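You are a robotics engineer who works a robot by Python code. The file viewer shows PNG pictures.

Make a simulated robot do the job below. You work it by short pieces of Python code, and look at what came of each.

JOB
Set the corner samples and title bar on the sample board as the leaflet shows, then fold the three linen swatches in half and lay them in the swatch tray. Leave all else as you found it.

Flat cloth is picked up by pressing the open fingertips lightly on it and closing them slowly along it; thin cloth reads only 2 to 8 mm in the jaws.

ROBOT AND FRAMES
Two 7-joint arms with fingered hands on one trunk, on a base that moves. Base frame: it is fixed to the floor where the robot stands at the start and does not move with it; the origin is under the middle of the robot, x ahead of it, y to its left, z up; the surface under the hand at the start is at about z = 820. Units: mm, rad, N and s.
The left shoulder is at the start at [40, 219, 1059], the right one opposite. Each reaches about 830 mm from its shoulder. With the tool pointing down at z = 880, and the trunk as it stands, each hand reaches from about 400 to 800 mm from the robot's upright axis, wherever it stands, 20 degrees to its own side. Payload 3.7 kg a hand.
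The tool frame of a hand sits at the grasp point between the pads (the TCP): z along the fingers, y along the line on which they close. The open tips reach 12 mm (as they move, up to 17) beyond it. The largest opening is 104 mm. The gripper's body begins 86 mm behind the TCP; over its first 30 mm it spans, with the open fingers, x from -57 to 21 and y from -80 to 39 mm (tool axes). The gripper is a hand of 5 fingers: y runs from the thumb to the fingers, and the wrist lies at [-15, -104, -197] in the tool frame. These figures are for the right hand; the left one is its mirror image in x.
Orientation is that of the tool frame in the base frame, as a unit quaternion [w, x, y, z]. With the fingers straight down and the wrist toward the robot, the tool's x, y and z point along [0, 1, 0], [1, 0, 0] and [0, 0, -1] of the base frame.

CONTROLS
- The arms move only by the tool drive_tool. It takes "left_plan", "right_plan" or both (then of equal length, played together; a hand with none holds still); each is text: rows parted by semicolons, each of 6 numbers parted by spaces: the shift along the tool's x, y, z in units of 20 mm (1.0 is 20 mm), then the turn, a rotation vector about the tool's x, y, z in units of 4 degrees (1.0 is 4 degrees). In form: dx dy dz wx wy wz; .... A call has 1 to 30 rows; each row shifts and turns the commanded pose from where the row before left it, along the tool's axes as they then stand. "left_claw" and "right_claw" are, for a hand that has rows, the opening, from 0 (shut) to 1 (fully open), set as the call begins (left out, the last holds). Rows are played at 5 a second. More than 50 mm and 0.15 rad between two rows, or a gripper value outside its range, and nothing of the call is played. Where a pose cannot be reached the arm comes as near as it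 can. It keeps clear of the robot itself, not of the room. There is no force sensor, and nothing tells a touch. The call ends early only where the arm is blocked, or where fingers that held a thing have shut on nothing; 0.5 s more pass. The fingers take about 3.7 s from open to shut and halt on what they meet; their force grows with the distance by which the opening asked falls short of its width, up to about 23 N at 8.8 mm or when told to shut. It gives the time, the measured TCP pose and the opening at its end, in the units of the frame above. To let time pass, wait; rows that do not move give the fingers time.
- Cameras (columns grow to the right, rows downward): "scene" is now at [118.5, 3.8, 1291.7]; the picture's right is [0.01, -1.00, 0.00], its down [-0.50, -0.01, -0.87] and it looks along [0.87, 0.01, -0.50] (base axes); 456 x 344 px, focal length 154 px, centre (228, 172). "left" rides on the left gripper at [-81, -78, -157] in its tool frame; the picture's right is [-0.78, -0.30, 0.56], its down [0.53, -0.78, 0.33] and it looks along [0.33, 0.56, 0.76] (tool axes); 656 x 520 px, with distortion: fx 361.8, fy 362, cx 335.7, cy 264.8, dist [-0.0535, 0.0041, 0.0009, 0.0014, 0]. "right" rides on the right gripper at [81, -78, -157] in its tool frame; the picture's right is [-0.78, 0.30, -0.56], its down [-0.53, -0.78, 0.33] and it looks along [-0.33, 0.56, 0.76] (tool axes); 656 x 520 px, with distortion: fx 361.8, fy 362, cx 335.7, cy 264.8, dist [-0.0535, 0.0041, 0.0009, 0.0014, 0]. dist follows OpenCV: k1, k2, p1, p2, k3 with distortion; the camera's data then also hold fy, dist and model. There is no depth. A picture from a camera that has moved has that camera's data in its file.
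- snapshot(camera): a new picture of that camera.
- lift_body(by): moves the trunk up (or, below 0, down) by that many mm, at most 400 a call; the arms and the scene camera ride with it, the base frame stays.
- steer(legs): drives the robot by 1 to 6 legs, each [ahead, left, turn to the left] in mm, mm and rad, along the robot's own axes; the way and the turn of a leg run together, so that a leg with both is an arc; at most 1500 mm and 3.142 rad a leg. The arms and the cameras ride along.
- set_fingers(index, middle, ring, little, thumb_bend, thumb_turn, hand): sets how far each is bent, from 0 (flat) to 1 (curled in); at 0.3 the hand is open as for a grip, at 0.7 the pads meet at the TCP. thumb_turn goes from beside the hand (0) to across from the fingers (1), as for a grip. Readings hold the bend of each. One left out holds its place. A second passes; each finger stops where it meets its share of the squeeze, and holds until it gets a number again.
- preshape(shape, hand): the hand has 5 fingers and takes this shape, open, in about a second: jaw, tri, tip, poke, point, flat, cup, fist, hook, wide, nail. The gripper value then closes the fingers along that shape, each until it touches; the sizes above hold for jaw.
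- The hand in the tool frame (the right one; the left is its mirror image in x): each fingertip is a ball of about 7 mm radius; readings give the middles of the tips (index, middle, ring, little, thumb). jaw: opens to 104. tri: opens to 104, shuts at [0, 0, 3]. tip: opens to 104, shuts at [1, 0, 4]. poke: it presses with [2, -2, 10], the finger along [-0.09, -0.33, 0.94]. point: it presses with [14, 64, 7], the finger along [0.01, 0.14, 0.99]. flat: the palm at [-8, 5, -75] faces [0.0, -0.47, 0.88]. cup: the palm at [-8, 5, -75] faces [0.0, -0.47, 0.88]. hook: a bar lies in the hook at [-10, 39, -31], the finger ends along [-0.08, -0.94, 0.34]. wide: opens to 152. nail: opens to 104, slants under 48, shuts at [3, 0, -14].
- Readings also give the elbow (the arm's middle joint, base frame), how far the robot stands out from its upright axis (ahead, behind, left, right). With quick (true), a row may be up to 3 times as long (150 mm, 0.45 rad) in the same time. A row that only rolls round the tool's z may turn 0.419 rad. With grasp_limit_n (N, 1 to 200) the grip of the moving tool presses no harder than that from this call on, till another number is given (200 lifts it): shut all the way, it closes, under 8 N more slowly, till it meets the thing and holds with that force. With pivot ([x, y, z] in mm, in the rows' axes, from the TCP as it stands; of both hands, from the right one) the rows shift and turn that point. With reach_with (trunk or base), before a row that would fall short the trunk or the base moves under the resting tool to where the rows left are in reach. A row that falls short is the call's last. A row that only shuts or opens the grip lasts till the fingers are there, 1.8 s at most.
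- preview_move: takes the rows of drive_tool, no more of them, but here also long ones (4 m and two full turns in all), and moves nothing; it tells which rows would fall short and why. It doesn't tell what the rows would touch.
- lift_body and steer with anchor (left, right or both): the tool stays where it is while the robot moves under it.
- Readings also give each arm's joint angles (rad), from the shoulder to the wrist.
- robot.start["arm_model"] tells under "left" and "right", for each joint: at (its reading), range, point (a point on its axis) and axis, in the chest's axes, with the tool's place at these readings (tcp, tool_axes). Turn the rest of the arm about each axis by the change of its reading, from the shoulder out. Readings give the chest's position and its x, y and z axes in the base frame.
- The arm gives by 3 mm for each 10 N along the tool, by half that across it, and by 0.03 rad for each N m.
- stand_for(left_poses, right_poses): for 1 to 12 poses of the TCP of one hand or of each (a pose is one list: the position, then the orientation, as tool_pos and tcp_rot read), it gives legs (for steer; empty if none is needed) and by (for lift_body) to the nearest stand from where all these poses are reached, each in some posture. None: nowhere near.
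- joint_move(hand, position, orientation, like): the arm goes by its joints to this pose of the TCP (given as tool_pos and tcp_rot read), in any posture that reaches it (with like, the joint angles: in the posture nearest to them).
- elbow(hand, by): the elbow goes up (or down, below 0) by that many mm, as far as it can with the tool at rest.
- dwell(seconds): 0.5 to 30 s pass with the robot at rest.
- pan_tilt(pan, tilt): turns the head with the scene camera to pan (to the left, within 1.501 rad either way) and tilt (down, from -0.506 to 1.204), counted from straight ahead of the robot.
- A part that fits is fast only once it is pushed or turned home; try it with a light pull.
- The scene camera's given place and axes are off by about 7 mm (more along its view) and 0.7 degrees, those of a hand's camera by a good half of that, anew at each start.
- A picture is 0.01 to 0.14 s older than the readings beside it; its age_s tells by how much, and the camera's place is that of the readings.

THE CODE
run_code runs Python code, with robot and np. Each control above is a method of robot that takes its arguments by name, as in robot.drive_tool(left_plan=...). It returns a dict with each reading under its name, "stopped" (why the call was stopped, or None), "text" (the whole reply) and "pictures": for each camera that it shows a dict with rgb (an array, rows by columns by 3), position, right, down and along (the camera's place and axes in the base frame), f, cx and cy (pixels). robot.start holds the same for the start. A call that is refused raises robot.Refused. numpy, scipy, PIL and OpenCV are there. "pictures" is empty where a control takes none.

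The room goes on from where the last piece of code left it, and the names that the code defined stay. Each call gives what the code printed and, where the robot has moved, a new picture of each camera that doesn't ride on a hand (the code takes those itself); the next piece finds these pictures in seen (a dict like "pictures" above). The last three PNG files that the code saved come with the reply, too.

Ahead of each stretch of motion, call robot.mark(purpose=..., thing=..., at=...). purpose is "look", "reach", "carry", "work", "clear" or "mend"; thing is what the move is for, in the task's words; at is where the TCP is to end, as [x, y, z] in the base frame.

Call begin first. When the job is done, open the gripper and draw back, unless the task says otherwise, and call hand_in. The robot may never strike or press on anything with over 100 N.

Request:
begin()

```text
The code runs in /workdir/runs/start0.
time_s: 0.0
left_tool_pos: [332.9, 355.5, 947.3]
left_tcp_rot: [-0.001, 0.71, 0.705, -0.003]
left_gripper_width: 103.6
left_shape: jaw
left_bend: [0.3, 0.3, 0.3, 0.3, 0.3, 0.97]
left_fingertips: [[-6.0, 57.9, 2.6], [10.8, 59.0, 3.6], [27.2, 59.4, 0.8], [42.7, 57.4, -18.8], [-0.2, -59.4, 1.5]]
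left_joint angles: [-0.063, 1.257, 0.656, 2.409, 1.361, -1.696, 0.621]
left_elbow: [50.0, 525.0, 972.0]
right_tool_pos: [422.8, 55.8, 968.4]
right_tcp_rot: [0.002, 0.706, 0.708, -0.005]
right_gripper_width: 103.7
right_shape: jaw
right_bend: [0.3, 0.3, 0.3, 0.3, 0.3, 0.97]
right_fingertips: [[6.3, 57.8, 2.9], [-10.8, 59.2, 3.9], [-28.1, 59.1, 0.4], [-43.6, 56.5, -19.2], [0.3, -58.8, 2.3]]
right_joint angles: [1.941, 0.169, -1.571, 1.869, -1.841, 1.609, -1.454]
right_elbow: [334.9, -253.0, 1174.1]
trunk travel left (down, up): [-297.0, 175.0]
robot x, y, heading: [0.2, 0.8, 0.001]
stands out: [500.0, 400.0, 600.0, 300.0]
chest position: [0.7, 2.1, 1059.0]
chest axes: [[1.0, 0.0, -0.0007], [0.0, 1.0, -0.002], [0.0007, 0.002, 1.0]]
head pan, tilt: [0.014, 0.52]
at 0 s; pictures: scene
```

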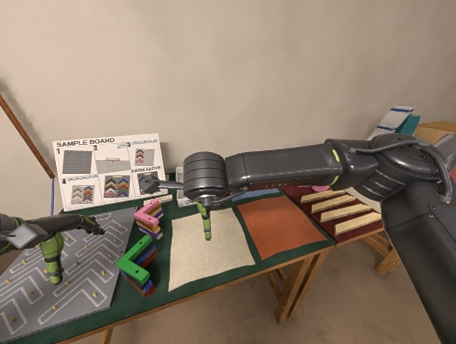

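```python
from PIL import Image
import cv2, os
print(robot.start.keys())
def save(pic, name, scale=1, crop=None):
    im = Image.fromarray(pic['rgb'])
    if crop: im = im.crop(crop)
    if scale!=1: im = im.resize((int(im.width*scale), int(im.height*scale)), Image.LANCZOS)
    im.save(name)
P={}
for c in ['scene','left','right']:
    r = robot.snapshot(camera=c)
    P[c]=r['pictures'][c]
    print({k:v for k,v in P[c].items() if k!='rgb'})
save(P['scene'],'s.png',3); save(P['left'],'l.png',2); save(P['right'],'r.png',2)
print(robot.start['arm_model'])
```

```text
dict_keys(['stopped', 'text', 'time_s', 'left_tool_pos', 'left_tcp_rot', 'left_gripper_width', 'left_shape', 'left_bend', 'left_fingertips', 'left_joint angles', 'left_elbow', 'right_tool_pos', 'right_tcp_rot', 'right_gripper_width', 'right_shape', 'right_bend', 'right_fingertips', 'right_joint angles', 'right_elbow', 'trunk travel left (down, up)', 'robot x, y, heading', 'stands out', 'chest position', 'chest axes', 'head pan, tilt', 'pictures', 'arm_model'])
{'position': array([ 118.5,    3.8, 1291.7]), 'right': array([ 0.0135, -0.9999,  0.002 ]), 'down': array([-0.4977, -0.0084, -0.8673]), 'along': array([ 0.8672,  0.0107, -0.4978]), 'f': 153.6, 'cx': 228.0, 'cy': 172.0, 'age_s': 0.028}
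{'position': array([ 255.4,  275.8, 1105. ]), 'right': array([-0.3036, -0.7762, -0.5526]), 'down': array([-0.7745,  0.5389, -0.3312]), 'along': array([ 0.5549,  0.3275, -0.7647]), 'f': 361.8, 'cx': 335.7, 'cy': 264.8, 'fy': 362.0, 'dist': array([-0.0535,  0.0041,  0.0009,  0.0014,  0.    ]), 'model': 'radial', 'age_s': 0.04}
{'position': array([ 345.4,  138.6, 1125.8]), 'right': array([ 0.2998, -0.7695,  0.564 ]), 'down': array([-0.7756, -0.5408, -0.3255]), 'along': array([ 0.5555, -0.3399, -0.7589]), 'f': 361.8, 'cx': 335.7, 'cy': 264.8, 'fy': 362.0, 'dist': array([-0.0535,  0.0041,  0.0009,  0.0014,  0.    ]), 'model': 'radial', 'age_s': 0.053}
{'left': {'at': [-0.06336, 1.25664, 0.65624, 2.40943, 1.36223, -1.69559, 0.62221], 'range': [[-1.15192, 2.96706], [-0.40143, 2.56563], [-2.56563, 2.56563], [0.03491, 2.51327], [-2.86234, 2.86234], [-2.00713, 2.00713], [-3.00197, 3.00197]], 'point': [[39.2, 148.5, 0.9], [39.2, 217.1, 1.0], [37.4, 307.6, -28.1], [49.6, 522.7, -85.6], [114.8, 483.6, -27.2], [227.8, 367.7, 88.7], [260.7, 367.4, 44.6]], 'axis': [[0.0, -1.0, -0.002], [0.998, 0.0001, -0.0626], [0.0193, -0.9517, 0.3065], [0.5618, -0.2432, -0.7907], [-0.5673, 0.5824, -0.5822], [-0.4728, -0.8092, -0.3488], [-0.5984, 0.0043, 0.8012]], 'slides': [False, False, False, False, False, False, False], 'tcp': [331.3, 351.9, -109.0], 'tool_axes': [[0.0072, 1.0, 0.0001], [1.0, -0.0072, -0.0042], [-0.0042, 0.0001, -1.0]]}, 'right': {'at': [1.94011, 0.16895, -1.57115, 1.86872, -1.84202, 1.60989, -1.45386], 'range': [[-1.15192, 2.96706], [-0.40143, 2.56563], [-2.56563, 2.56563], [0.03491, 2.51327], [-2.86234, 2.86234], [-2.00713, 2.00713], [-3.00197, 3.00197]], 'point': [[39.2, -152.7, 0.3], [39.2, -221.2, 0.2], [126.7, -237.3, 34.1], [333.9, -255.1, 114.4], [341.2, -159.6, 117.4], [317.3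, 37.9, 108.5], [350.3, 37.7, 64.5]], 'axis': [[0.0, -1.0, -0.002], [0.3617, 0.0018, -0.9323], [0.919, -0.1689, 0.3562], [-0.3616, -0.0015, 0.9323], [-0.1197, 0.9918, -0.0448], [-0.794, -0.1227, -0.5954], [0.6003, -0.0031, -0.7998]], 'slides': [False, False, False, False, False, False, False], 'tcp': [421.4, 52.0, -89.1], 'tool_axes': [[-0.003, 1.0, -0.0061], [1.0, 0.003, -0.0019], [-0.0019, -0.0061, -1.0]]}}
at 0 s; pictures: s.png, l.png, r.png
```

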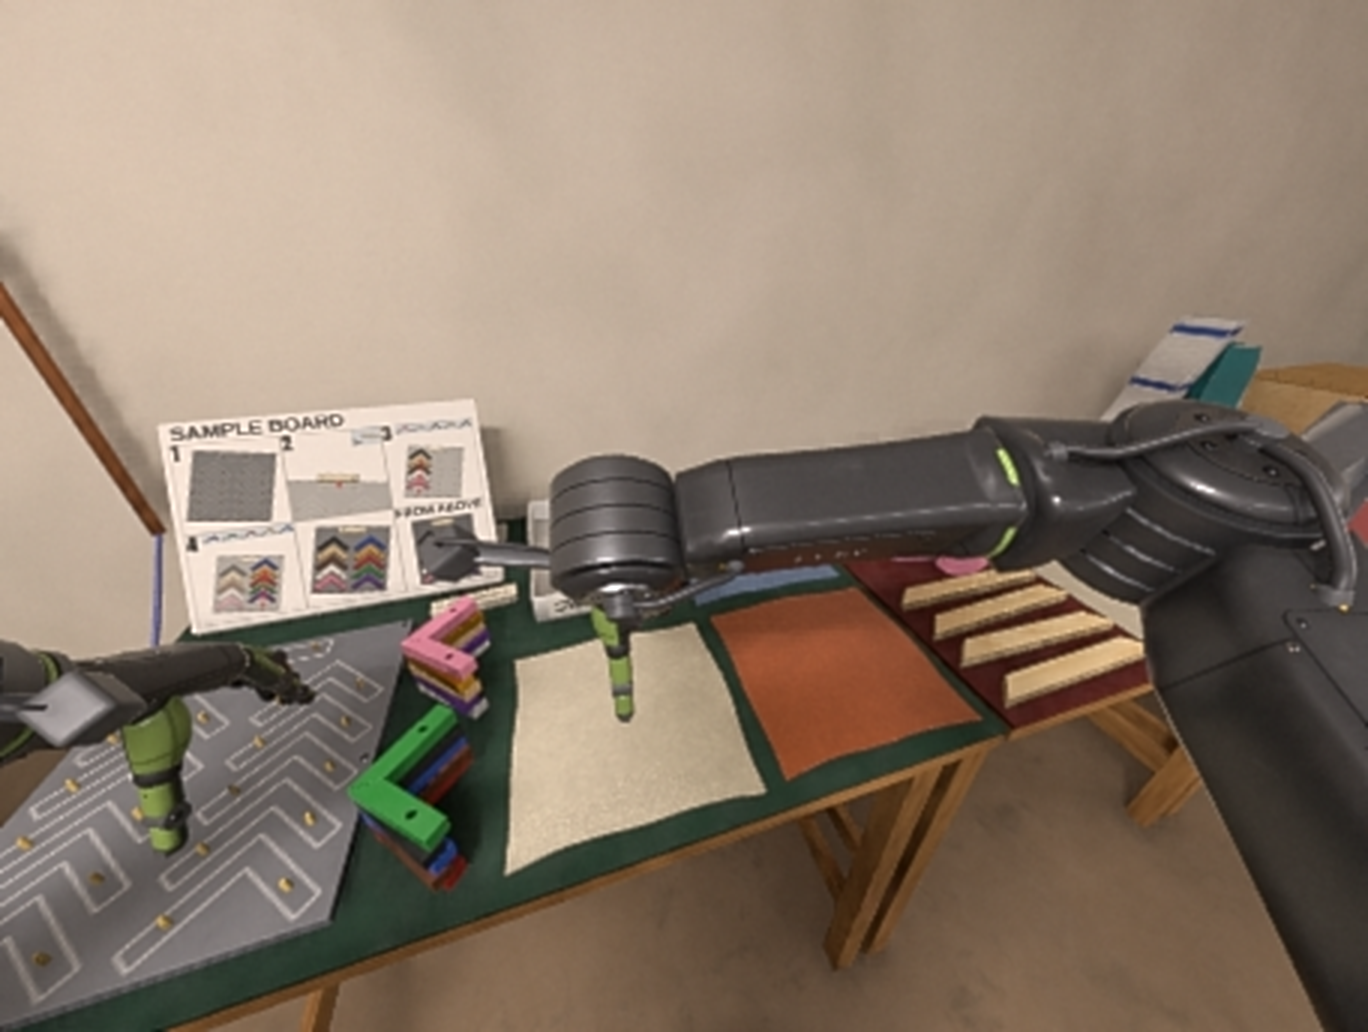

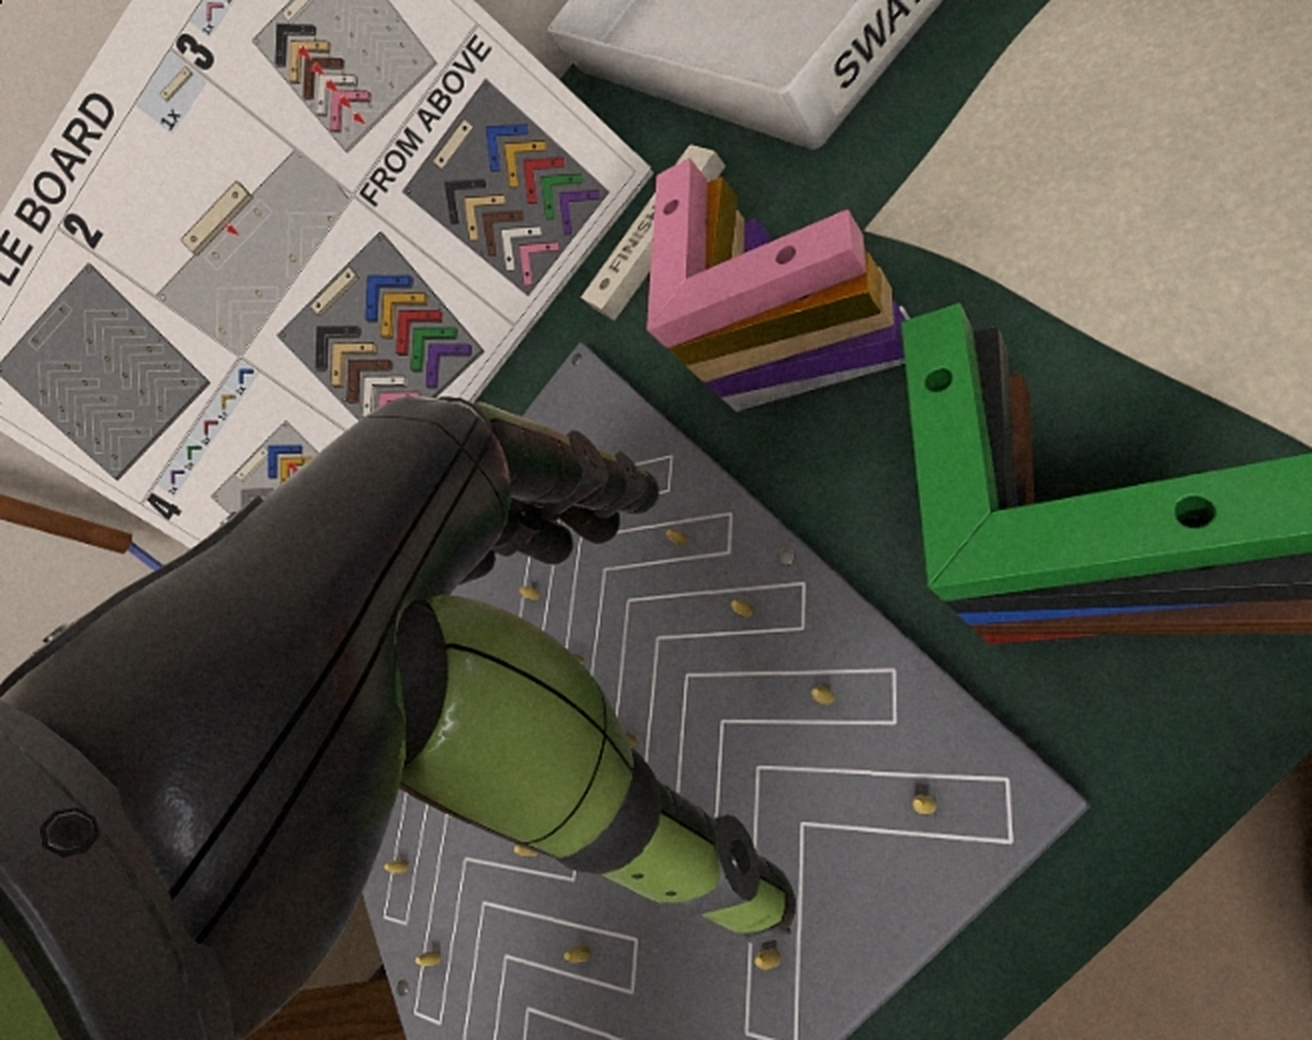

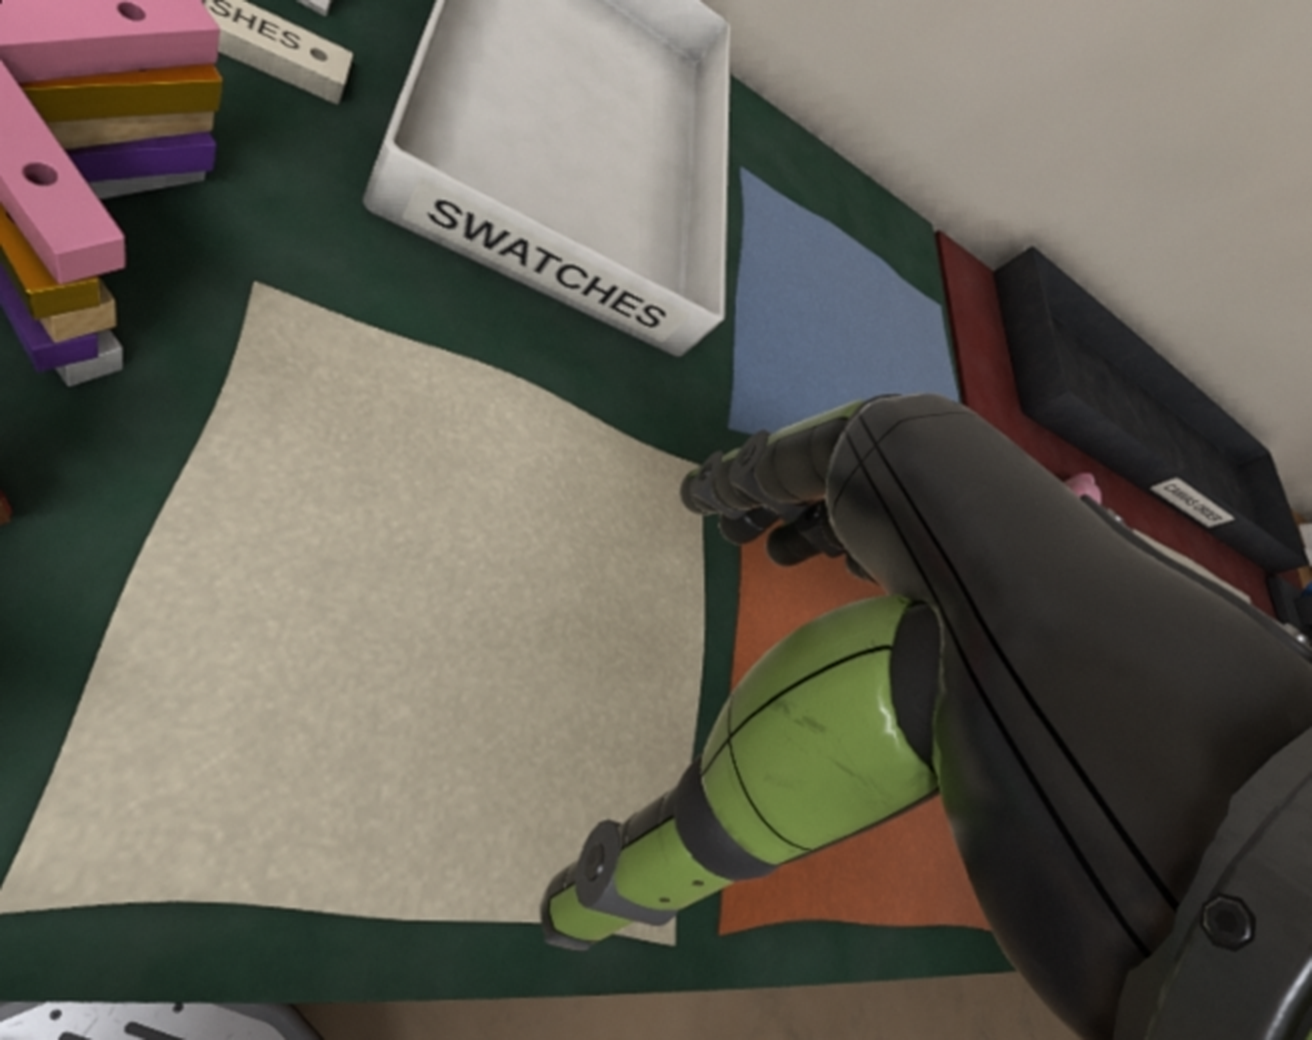

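```python
from scipy.spatial.transform import Rotation as Rot
def camK(p):
    return np.array([[p['f'],0,p['cx']],[0,p.get('fy',p['f']),p['cy']],[0,0,1.]])
def camR(p): return np.array([p['right'],p['down'],p['along']],float)
def camD(p): return np.array(p.get('dist',np.zeros(5)),float)
def proj(p,X):
    X=np.asarray(X,float); sh=X.shape[:-1]
    Xc=(X.reshape(-1,3)-p['position'])@camR(p).T
    z=np.maximum(Xc[:,2],1e-3); x=Xc[:,0]/z; y=Xc[:,1]/z
    k1,k2,p1,p2,k3=camD(p); r2=x*x+y*y
    s=1+k1*r2+k2*r2*r2+k3*r2**3
    xd=x*s+2*p1*x*y+p2*(r2+2*x*x); yd=y*s+p1*(r2+2*y*y)+2*p2*x*y
    K=camK(p)
    return np.stack([K[0,0]*xd+K[0,2],K[1,1]*yd+K[1,2]],-1).reshape(sh+(2,))
def ray(p,uv):
    uv=np.asarray(uv,float).reshape(-1,1,2)
    n=cv2.undistortPointsIter(uv,camK(p),camD(p),None,None,(3,50,1e-9)).reshape(-1,2)
    d=np.c_[n,np.ones(len(n))]@camR(p)
    return d/np.linalg.norm(d,axis=1,keepdims=True)
def onz(p,uv,z):
    d=ray(p,uv); t=(z-p['position'][2])/d[:,2]
    return (p['position']+d*t[:,None]).squeeze()
def tri(*obs):
    A=np.zeros((3,3));b=np.zeros(3);L=[]
    for p,uv in obs:
        d=ray(p,uv)[0]; M=np.eye(3)-np.outer(d,d); A+=M;b+=M@p['position'];L.append((M,p['position']))
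    X=np.linalg.solve(A,b)
    return X.round(1),[round(float(np.linalg.norm(M@(X-c))),1) for M,c in L]
def top(p,z,xr,yr,s=2,name=None,grid=50):
    xs=np.arange(xr[1],xr[0],-1/s); ys=np.arange(yr[1],yr[0],-1/s)
    Y,X=np.meshgrid(ys,xs)
    uv=proj(p,np.stack([X,Y,np.full_like(X,z)],-1)).astype(np.float32)
    im=cv2.remap(p['rgb'],uv[...,0],uv[...,1],cv2.INTER_CUBIC)
    if grid:
        for x in range(int(np.ceil(xr[0]/grid)*grid),int(xr[1]),grid):
            r=int((xr[1]-x)*s); cv2.line(im,(0,r),(12,r),(255,255,0),1); cv2.putText(im,str(x),(14,r+4),0,0.4,(255,255,0),1)
            for y in range(int(np.ceil(yr[0]/grid)*grid),int(yr[1]),grid):
                c=int((yr[1]-y)*s); cv2.drawMarker(im,(c,r),(0,255,255),0,5,1)
        for y in range(int(np.ceil(yr[0]/grid)*grid),int(yr[1]),grid):
            c=int((yr[1]-y)*s); cv2.putText(im,str(y),(c-12,12),0,0.4,(255,255,0),1)
    if name: Image.fromarray(im).save(name)
    return im
P0=dict(P)
im=Image.fromarray(P['left']['rgb']).crop((0,0,340,290)).resize((1360,1160),Image.LANCZOS).rotate(-52,expand=True,resample=Image.BICUBIC); im.save('leaf.png')
top(P['scene'],820,(150,950),(-500,800),1,'ts.png')
top(P['left'],830,(200,800),(50,700),2,'tl.png')
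```

```text
at 0 s; pictures: leaf.png, ts.png, tl.png
```

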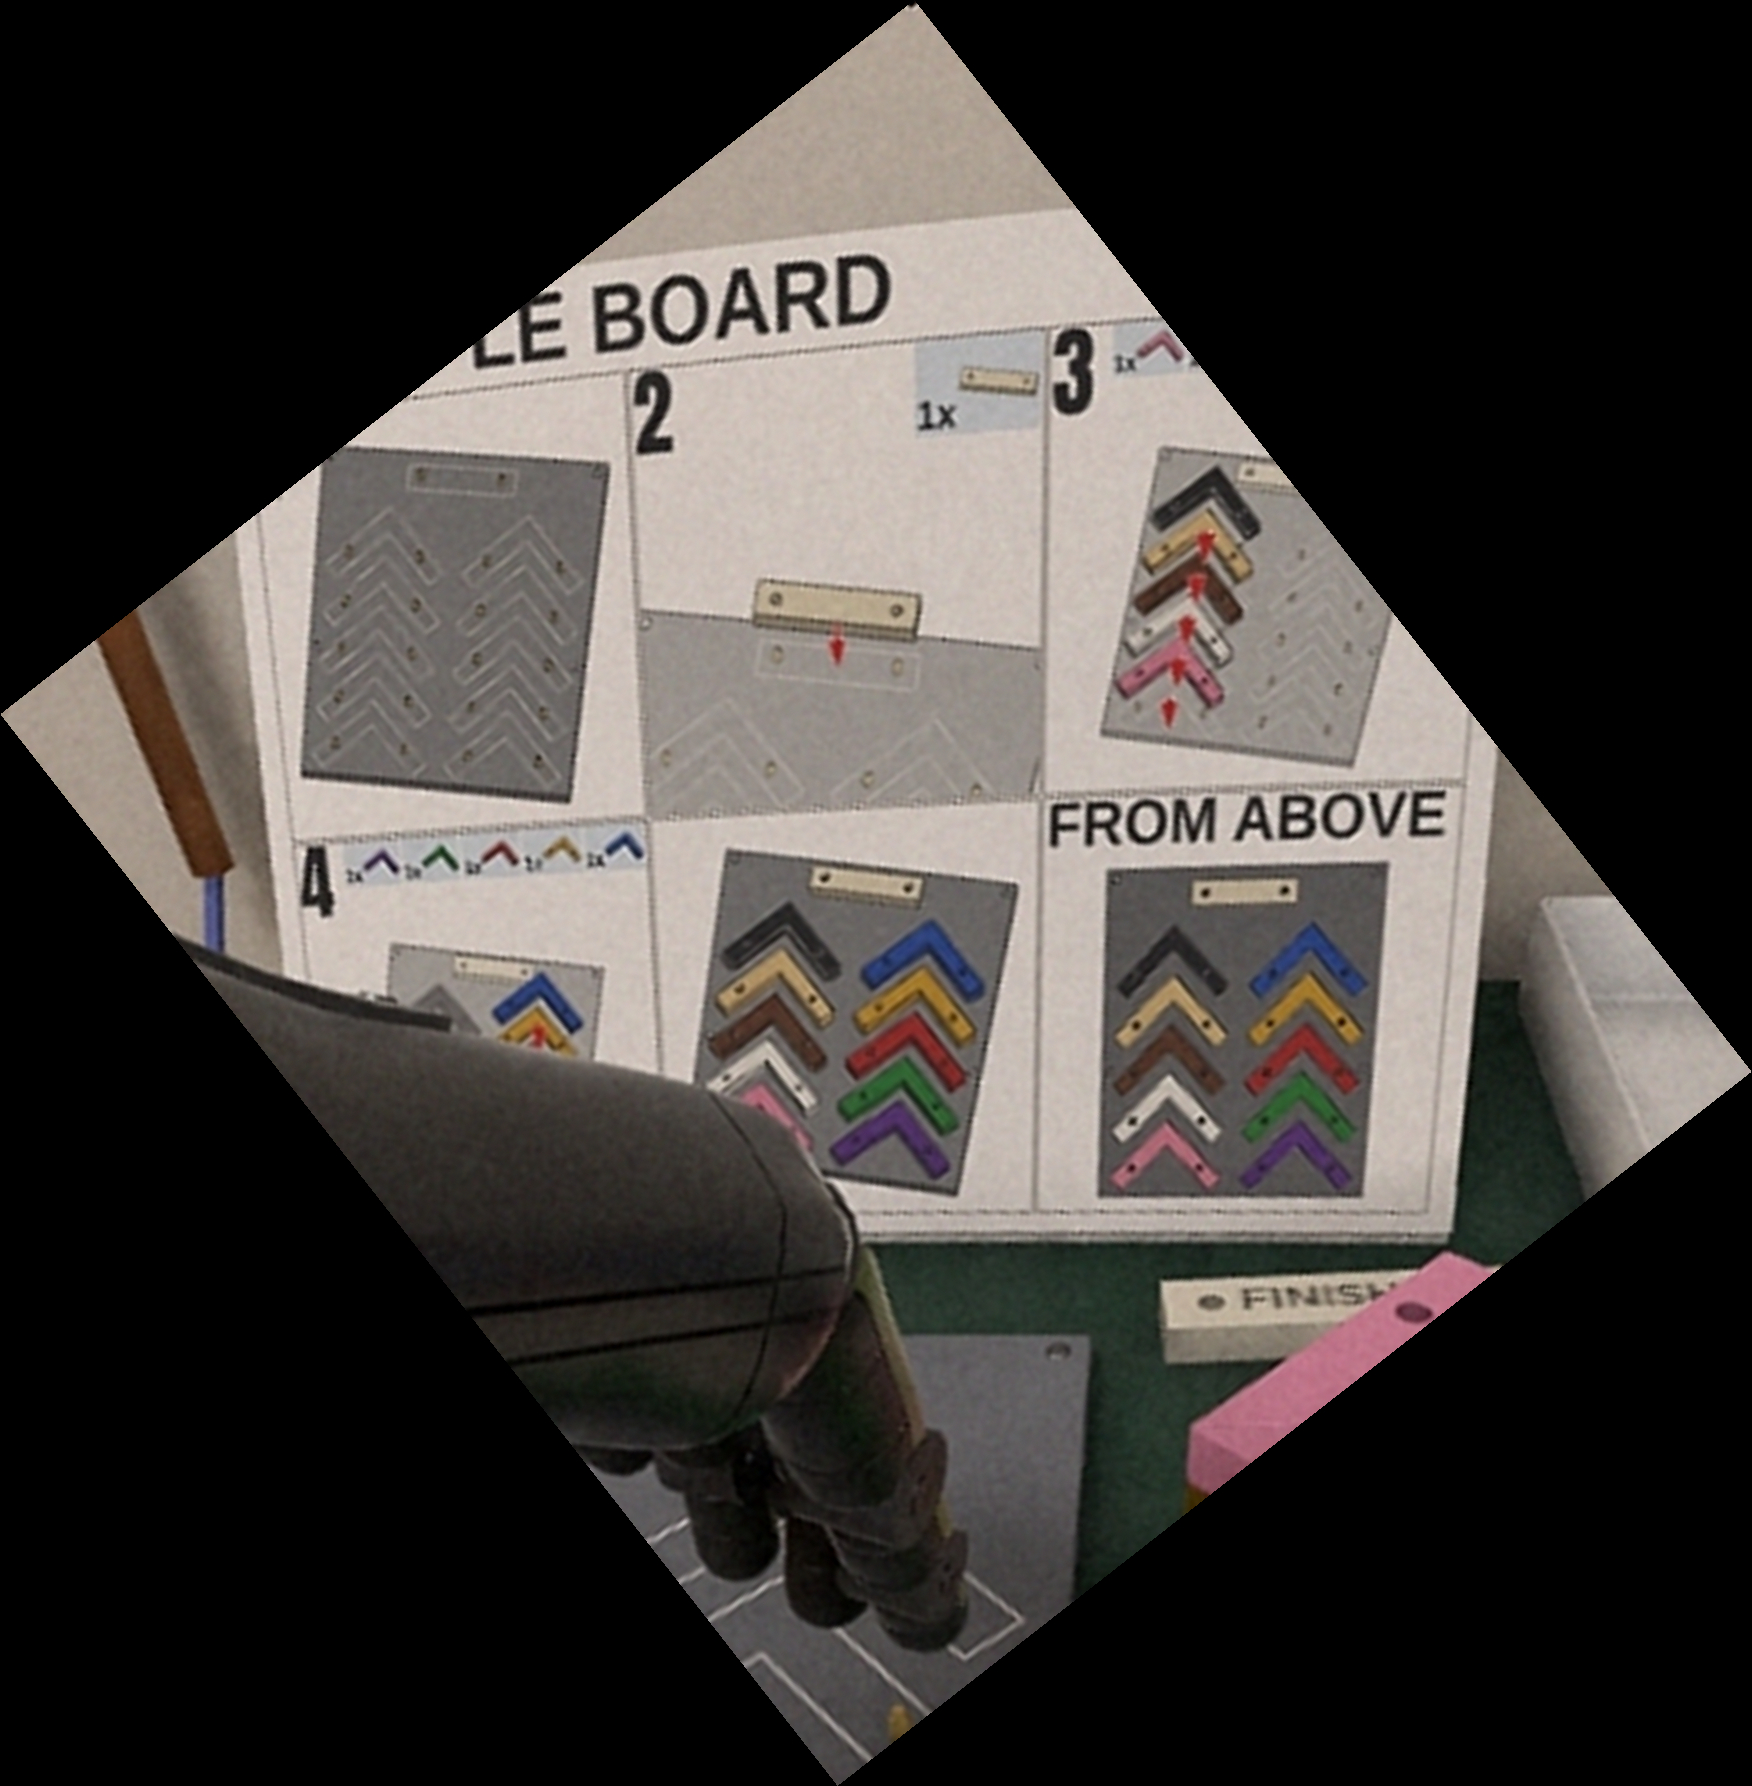

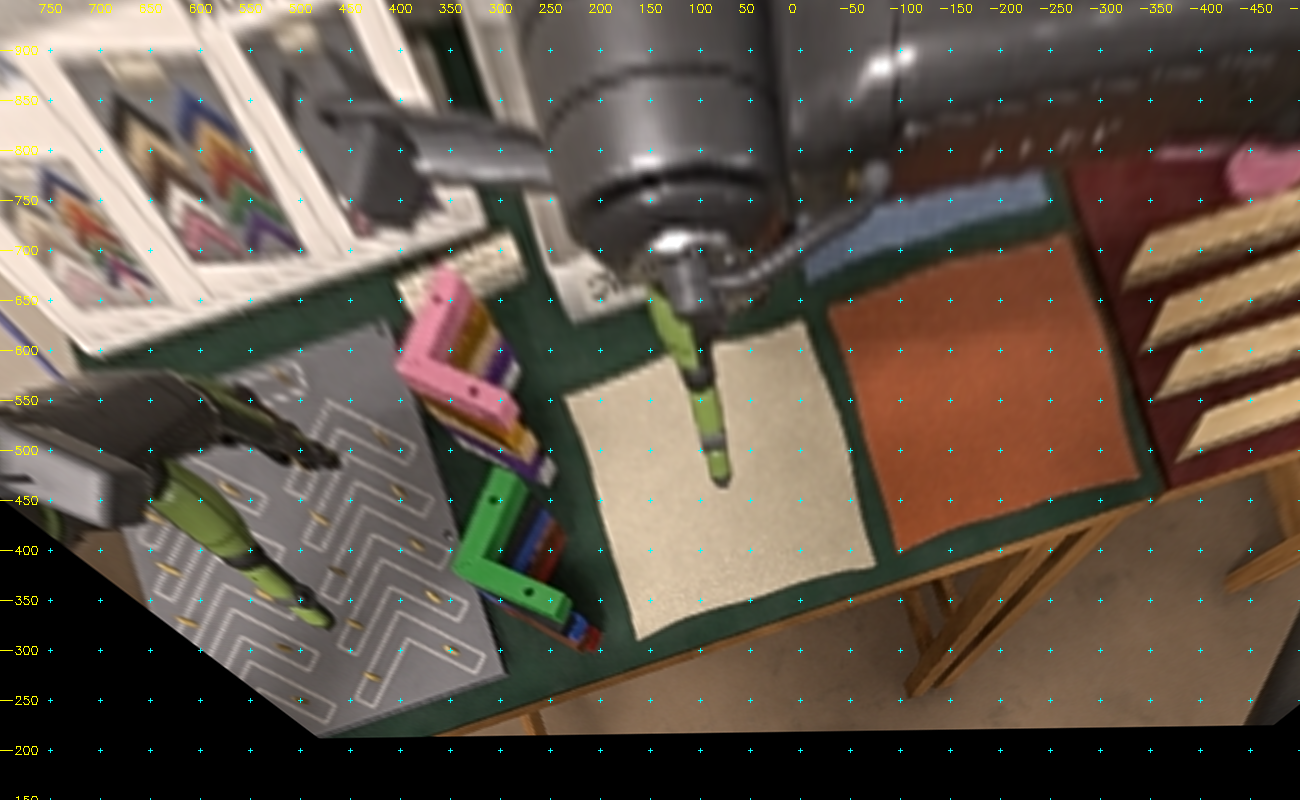

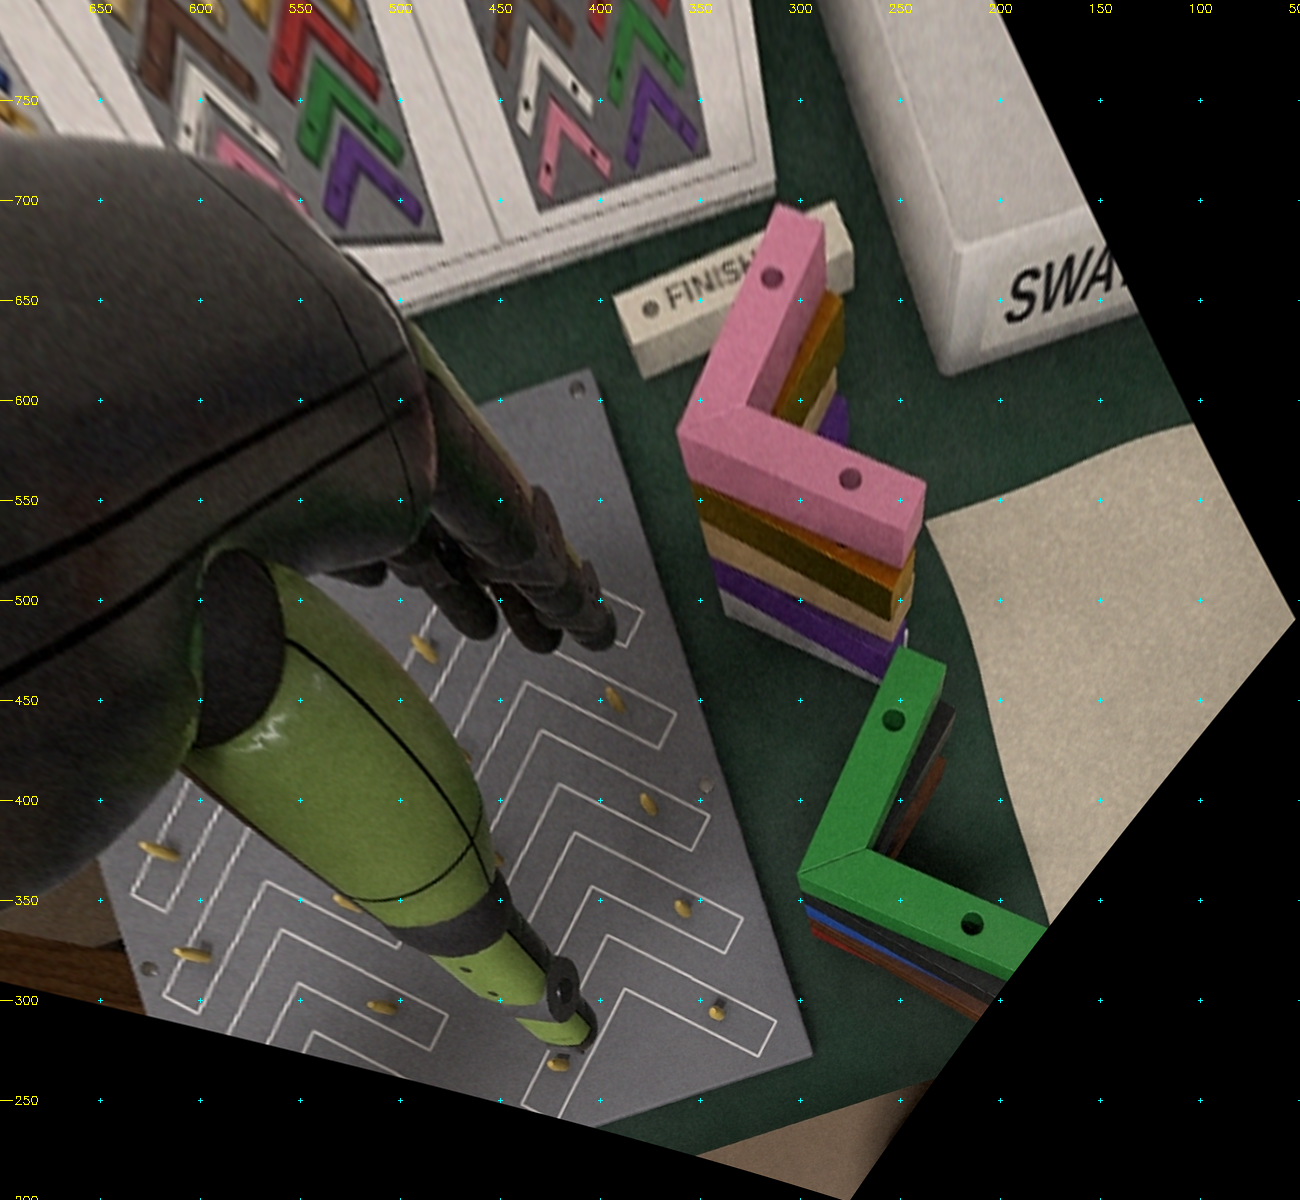

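```python
L,Rr,S=P0['left'],P0['right'],P0['scene']
h=lambda u,v,s=2:((u+.5)/s-.5,(v+.5)/s-.5)
print('pink near hole',tri((L,h(785,254)),(Rr,h(40,174))))
print('pink far hole',tri((L,h(670,206)),(Rr,h(131,11))))
print('swatch corner',tri((L,h(865,231)),(Rr,h(255,282))))
print('tray top corner',tri((L,h(790,90)),(Rr,h(389,142))))
print('tray bot corner',tri((L,h(816,148)),(Rr,h(365,205))))
print('title far right top',tri((L,h(712,148)),(Rr,h(353,53))))
print('pink near end outer top',tri((L,h(858,238)),(Rr,h(57,253))),'inner',tri((L,h(849,209)),(Rr,h(123,235))))
print('board corner',tri((L,h(1087,803)),(S,h(331,921,3))),tri((L,h(581,343)),(S,h(411,619,3))))
save(L,'a.png',5,(280,60,520,330)); save(L,'b.png',5,(300,240,560,500)); save(Rr,'c.png',6,(0,0,200,210))
```

```text
pink near hole (array([486.7, 274.9, 896.4]), [0.5, 0.5])
pink far hole (array([564.5, 304.7, 895.3]), [0.6, 0.6])
swatch corner (array([551.2, 235.6, 817. ]), [0.3, 0.3])
tray top corner (array([625.5, 225.1, 862.2]), [1.3, 1.3])
tray bot corner (array([627.6, 226.6, 818.4]), [0.8, 0.8])
title far right top (array([687.4, 275.8, 832. ]), [6.2, 6.2])
pink near end outer top (array([463.9, 251. , 901.8]), [0.1, 0.1]) inner (array([484.2, 246.2, 897.1]), [0.0, 0.0])
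board corner (array([275.1, 294. , 818.8]), [1.4, 1.4]) (array([617.7, 406.2, 829.2]), [1.5, 1.5])
at 0 s; pictures: a.png, b.png, c.png
```

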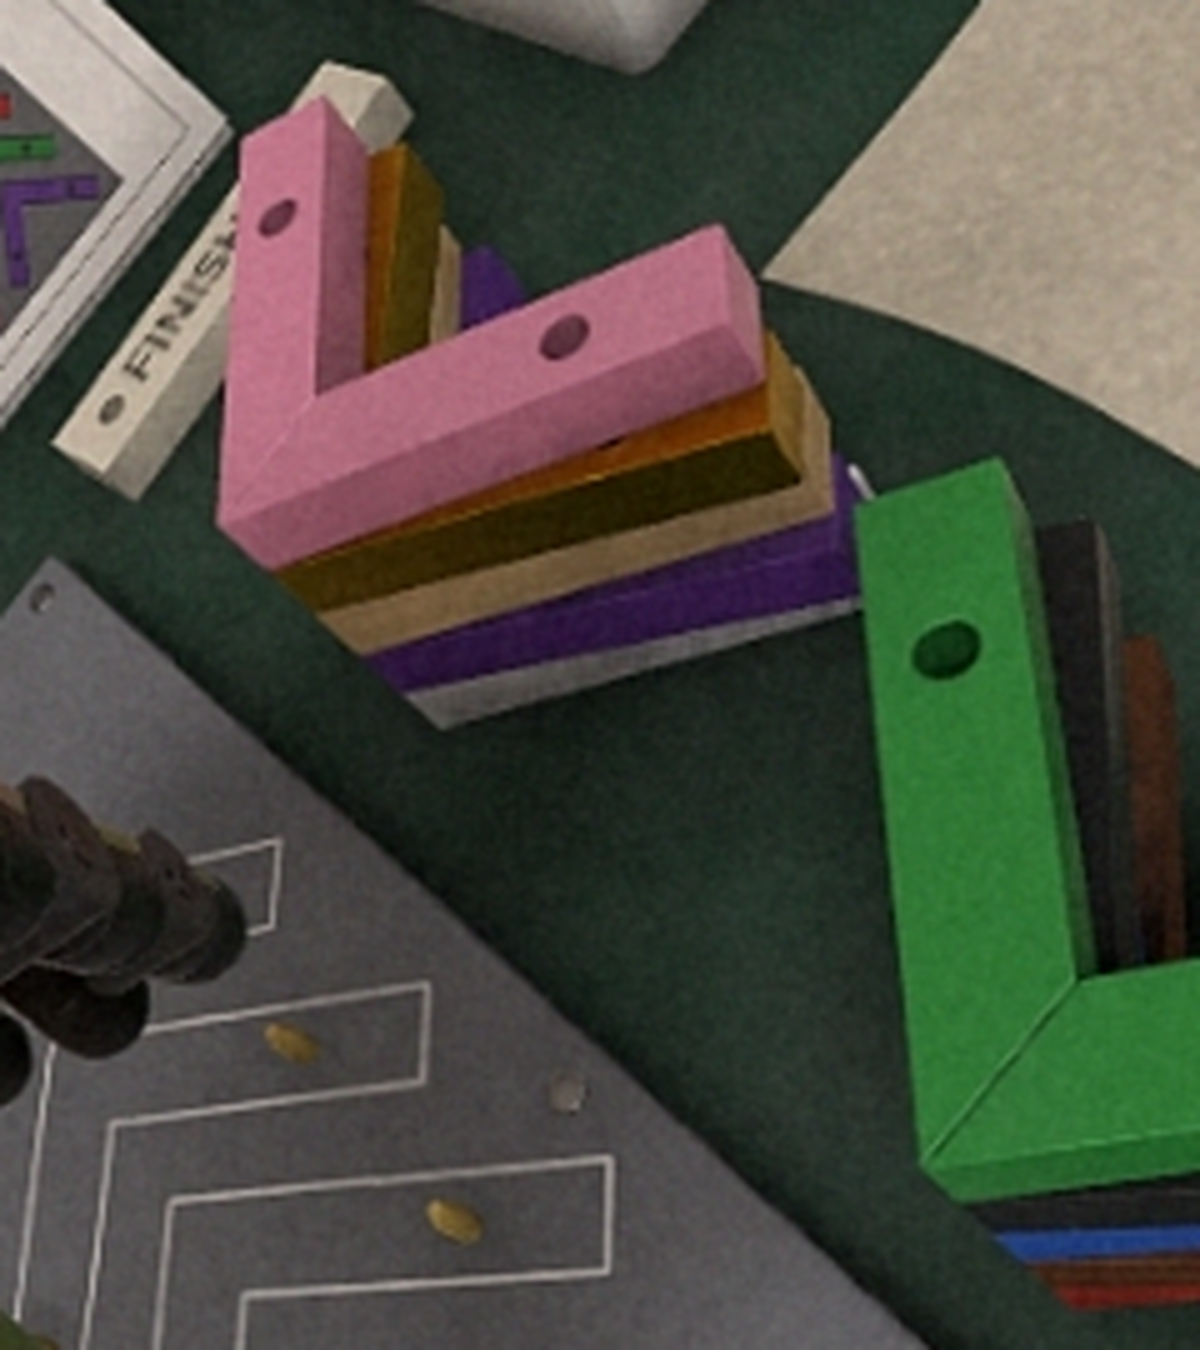

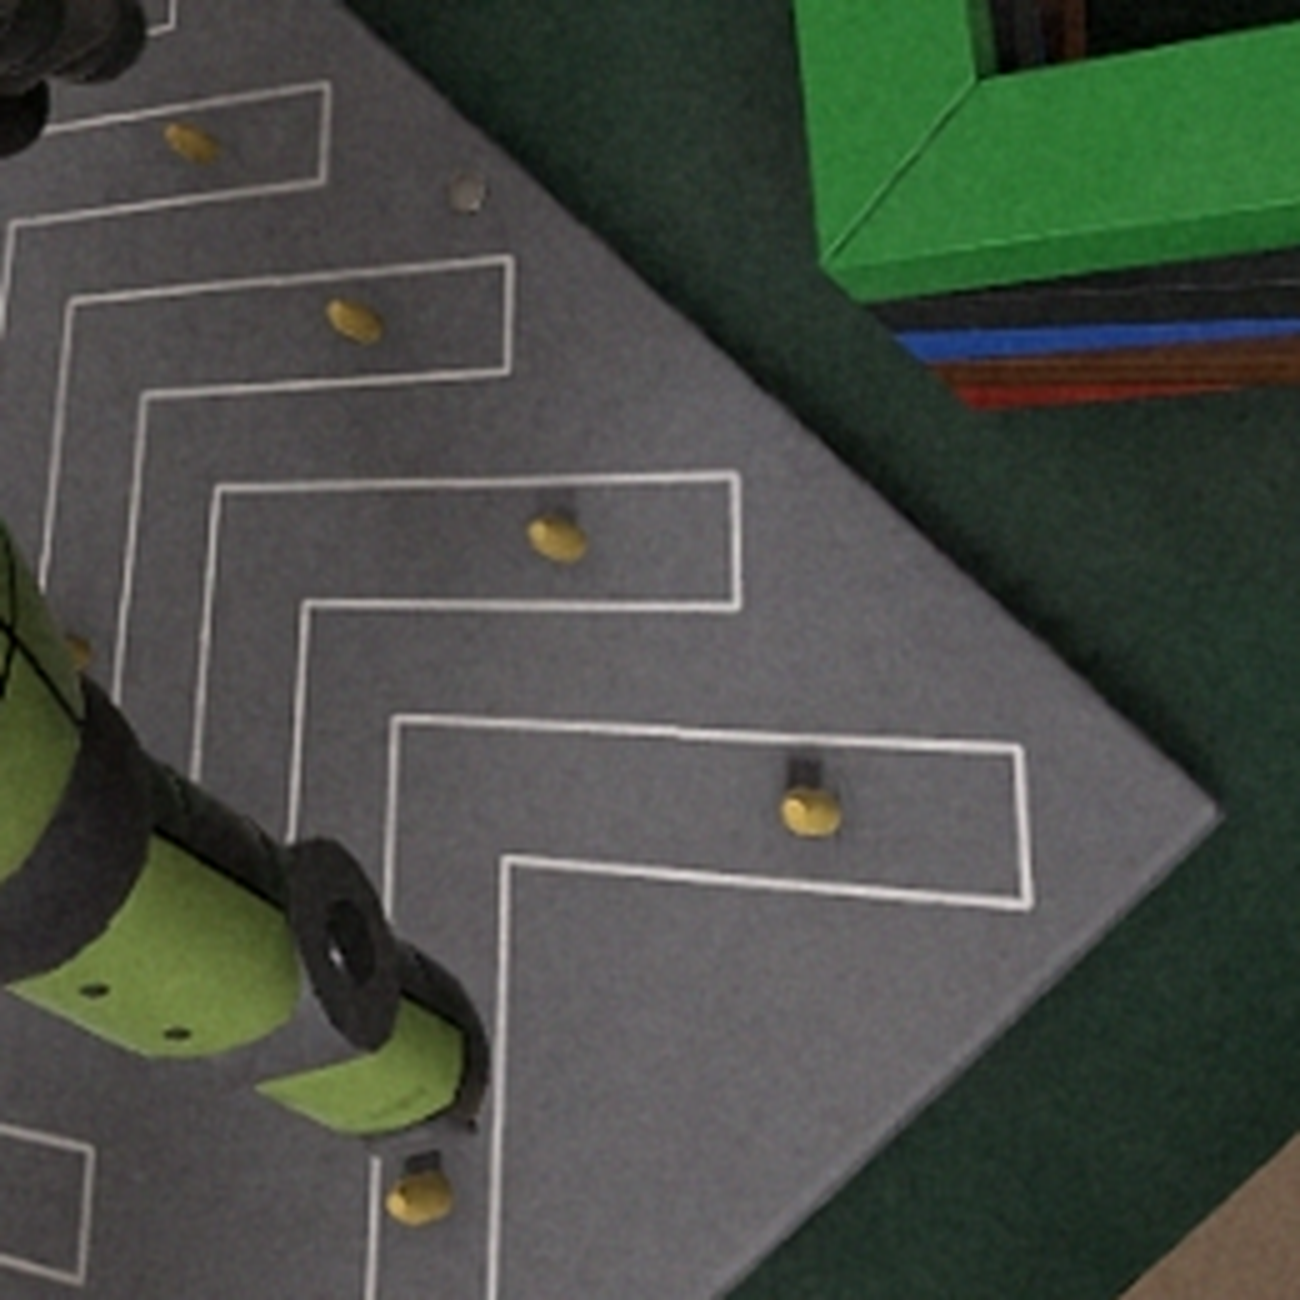

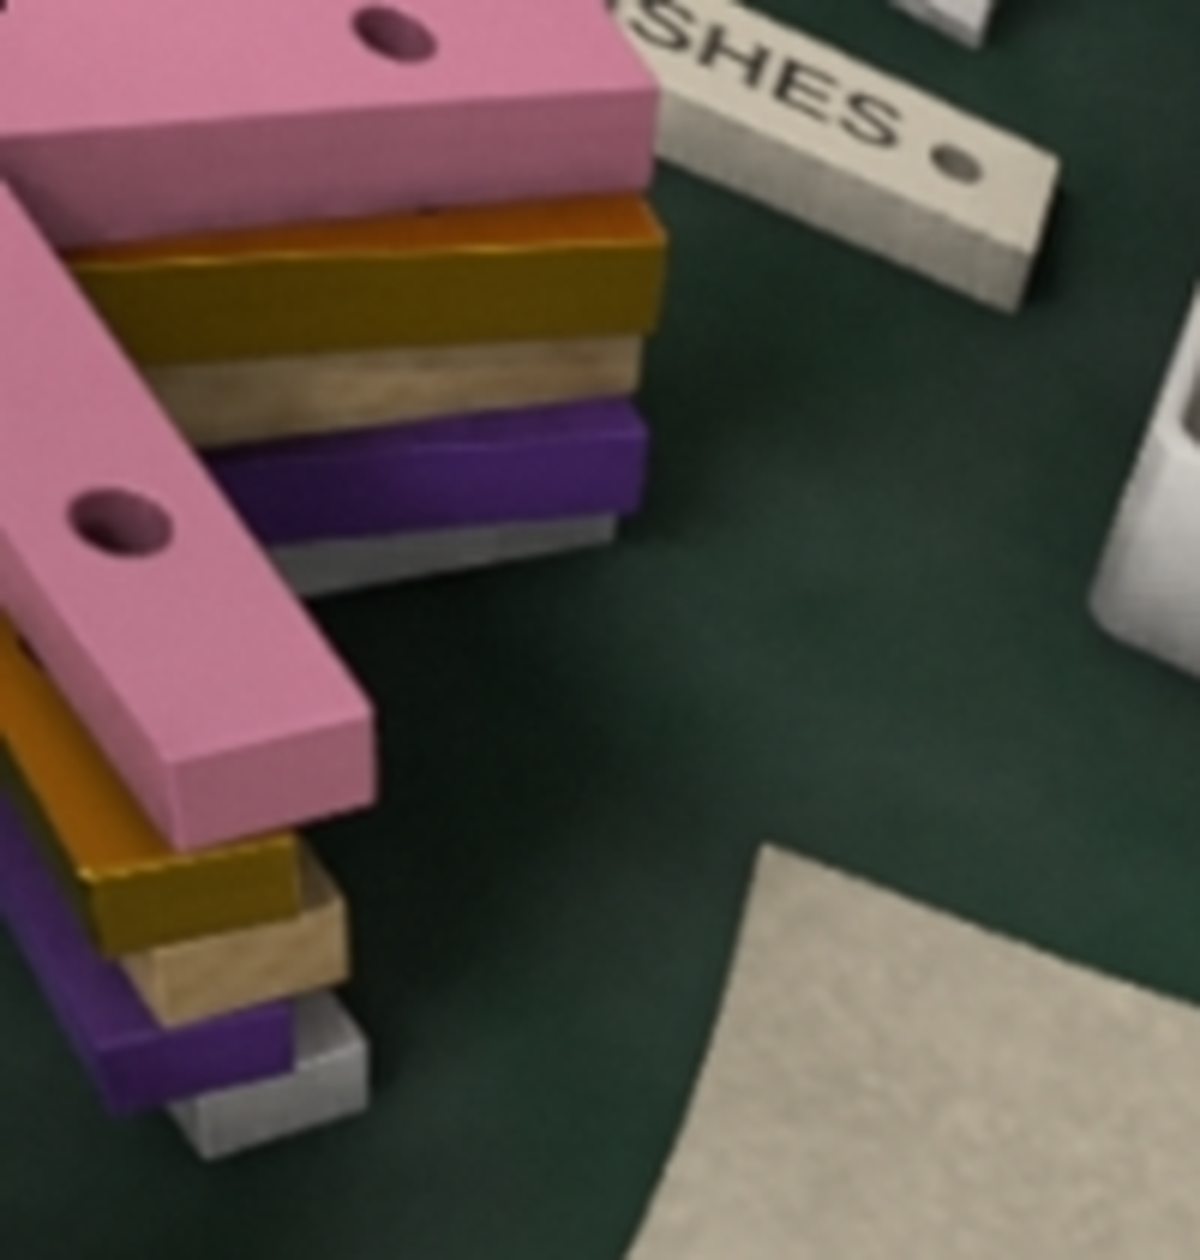

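```python
from scipy.optimize import least_squares
AM=robot.start['arm_model']
def fk(side,q,full=False):
    m=AM[side]; R=np.eye(3); t=np.zeros(3); pts=[];axs=[]
    for i in range(7):
        a=np.array(m['axis'][i]);a=a/np.linalg.norm(a); p=np.array(m['point'][i])
        pts.append(R@p+t);axs.append(R@a)
        Ri=cv2.Rodrigues(a*(q[i]-m['at'][i]))[0]
        t=R@(p-Ri@p)+t; R=R@Ri
    Rt=R@Rot.from_matrix(np.array(m['tool_axes']).T).as_matrix(); pt=R@np.array(m['tcp'])+t
    return (pt,Rt,np.array(pts),np.array(axs)) if full else (pt,Rt)
def ik(side,p,R,q0,it=120,marg=0.03):
    rg=np.array(AM[side]['range']); q=np.array(q0,float)
    for k in range(it):
        pt,Rt,pts,axs=fk(side,q,True)
        e=np.r_[p-pt,200*cv2.Rodrigues(R@Rt.T)[0].ravel()]
        if np.linalg.norm(e)<0.3: break
        J=np.r_[np.cross(axs,pt-pts).T,200*axs.T]
        free=np.ones(7,bool)
        for _ in range(3):
            Jf=J*free; dq=Jf.T@np.linalg.solve(Jf@Jf.T+100*np.eye(6),e)
            bad=((q<=rg[:,0]+marg+1e-6)&(dq<0))|((q>=rg[:,1]-marg-1e-6)&(dq>0))
            if not bad.any(): break
            free&=~bad
        dq*=min(1,0.25/max(np.abs(dq).max(),1e-9)); q=np.clip(q+dq,rg[:,0]+marg,rg[:,1]-marg)
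    return q,np.linalg.norm(e)
def Rz(a): return Rot.from_euler('z',a,degrees=True).as_matrix()
R0=np.array([[0,1,0],[1,0,0],[0,0,-1.]]).T
def Rdown(yaw,pitch=0,roll=0): return Rz(yaw)@R0@Rot.from_euler('xy',[pitch,roll],degrees=True).as_matrix()
def quat(R):
    x,y,z,w=Rot.from_matrix(R).as_quat(); return [float(w),float(x),float(y),float(z)]
def qR(q): return Rot.from_quat([q[1],q[2],q[3],q[0]]).as_matrix()
# piece size
pk={'apex':(220,522),'far_o':(241,141),'far_i':(324,94),'inner':(315,400),'near_i':(719,226),'near_o':(731,324),'hf':(278,217),'hn':(564,337)}
pw={k:onz(L,((u+.5)/5-.5+280,(v+.5)/5-.5+60),897) for k,(u,v) in pk.items()}
for k in pw: print(k,pw[k].round(1),np.linalg.norm(pw[k]-pw['apex']).round(1))
gk={'apex':(923,1163),'far_o':(856,507),'far_i':(1002,458),'inner':(1077,980),'hf':(946,650)}
gw={k:onz(L,((u+.5)/5-.5+280,(v+.5)/5-.5+60),897) for k,(u,v) in gk.items()}
for k in gw: print(k,gw[k].round(1),np.linalg.norm(gw[k]-gw['apex']).round(1))
for z in (820,825,830):
    o={k:onz(L,((u+.5)/5-.5+300,(v+.5)/5-.5+240),z) for k,(u,v) in dict(a=(395,718),b=(1020,746),c=(1029,907),d=(505,860),a2=(217,488),a3=(72,300),b2=(737,474),b3=(512,258),b4=(328,84),peg=(813,816)).items()}
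    n=lambda a,b:np.linalg.norm(o[a]-o[b]).round(1)
    print(z,n('a','b'),n('b','c'),n('c','d'),n('a','a2'),n('a2','a3'),n('b','b2'),n('b2','b3'),n('b3','b4'),n('a','peg'),o['a'].round(1),np.degrees(np.arctan2(*(o['b4']-o['b'])[[1,0]])))
```

```text
apex [504.3 340.4 897. ] 0.0
far_o [590.  303.3 897. ] 93.4
far_i [583.1 285.1 897. ] 96.3
inner [513.6 315.2 897. ] 26.8
near_i [484.4 246.8 897. ] 95.6
near_o [465.8 254.5 897. ] 94.2
hf [562.3 304.6 897. ] 68.1
hn [486.4 275.1 897. ] 67.7
apex [337.1 295.  897. ] 0.0
far_o [423.  256.7 897. ] 94.1
far_i [415.4 238.7 897. ] 96.5
inner [346.8 269.3 897. ] 27.5
hf [395.1 258.8 897. ] 68.4
820 98.4 21.2 77.7 55.7 55.6 55.9 55.7 55.9 70.1 [335.5 400.9 820. ] 18.136918707983323
825 96.7 20.8 76.4 54.8 54.6 54.9 54.7 54.9 68.9 [334.1 398.7 825. ] 18.136918707983316
830 95.0 20.4 75.0 53.8 53.6 53.9 53.7 53.9 67.7 [332.7 396.5 830. ] 18.13691870798331
at 0 s; pictures: none, as the robot has not moved
```

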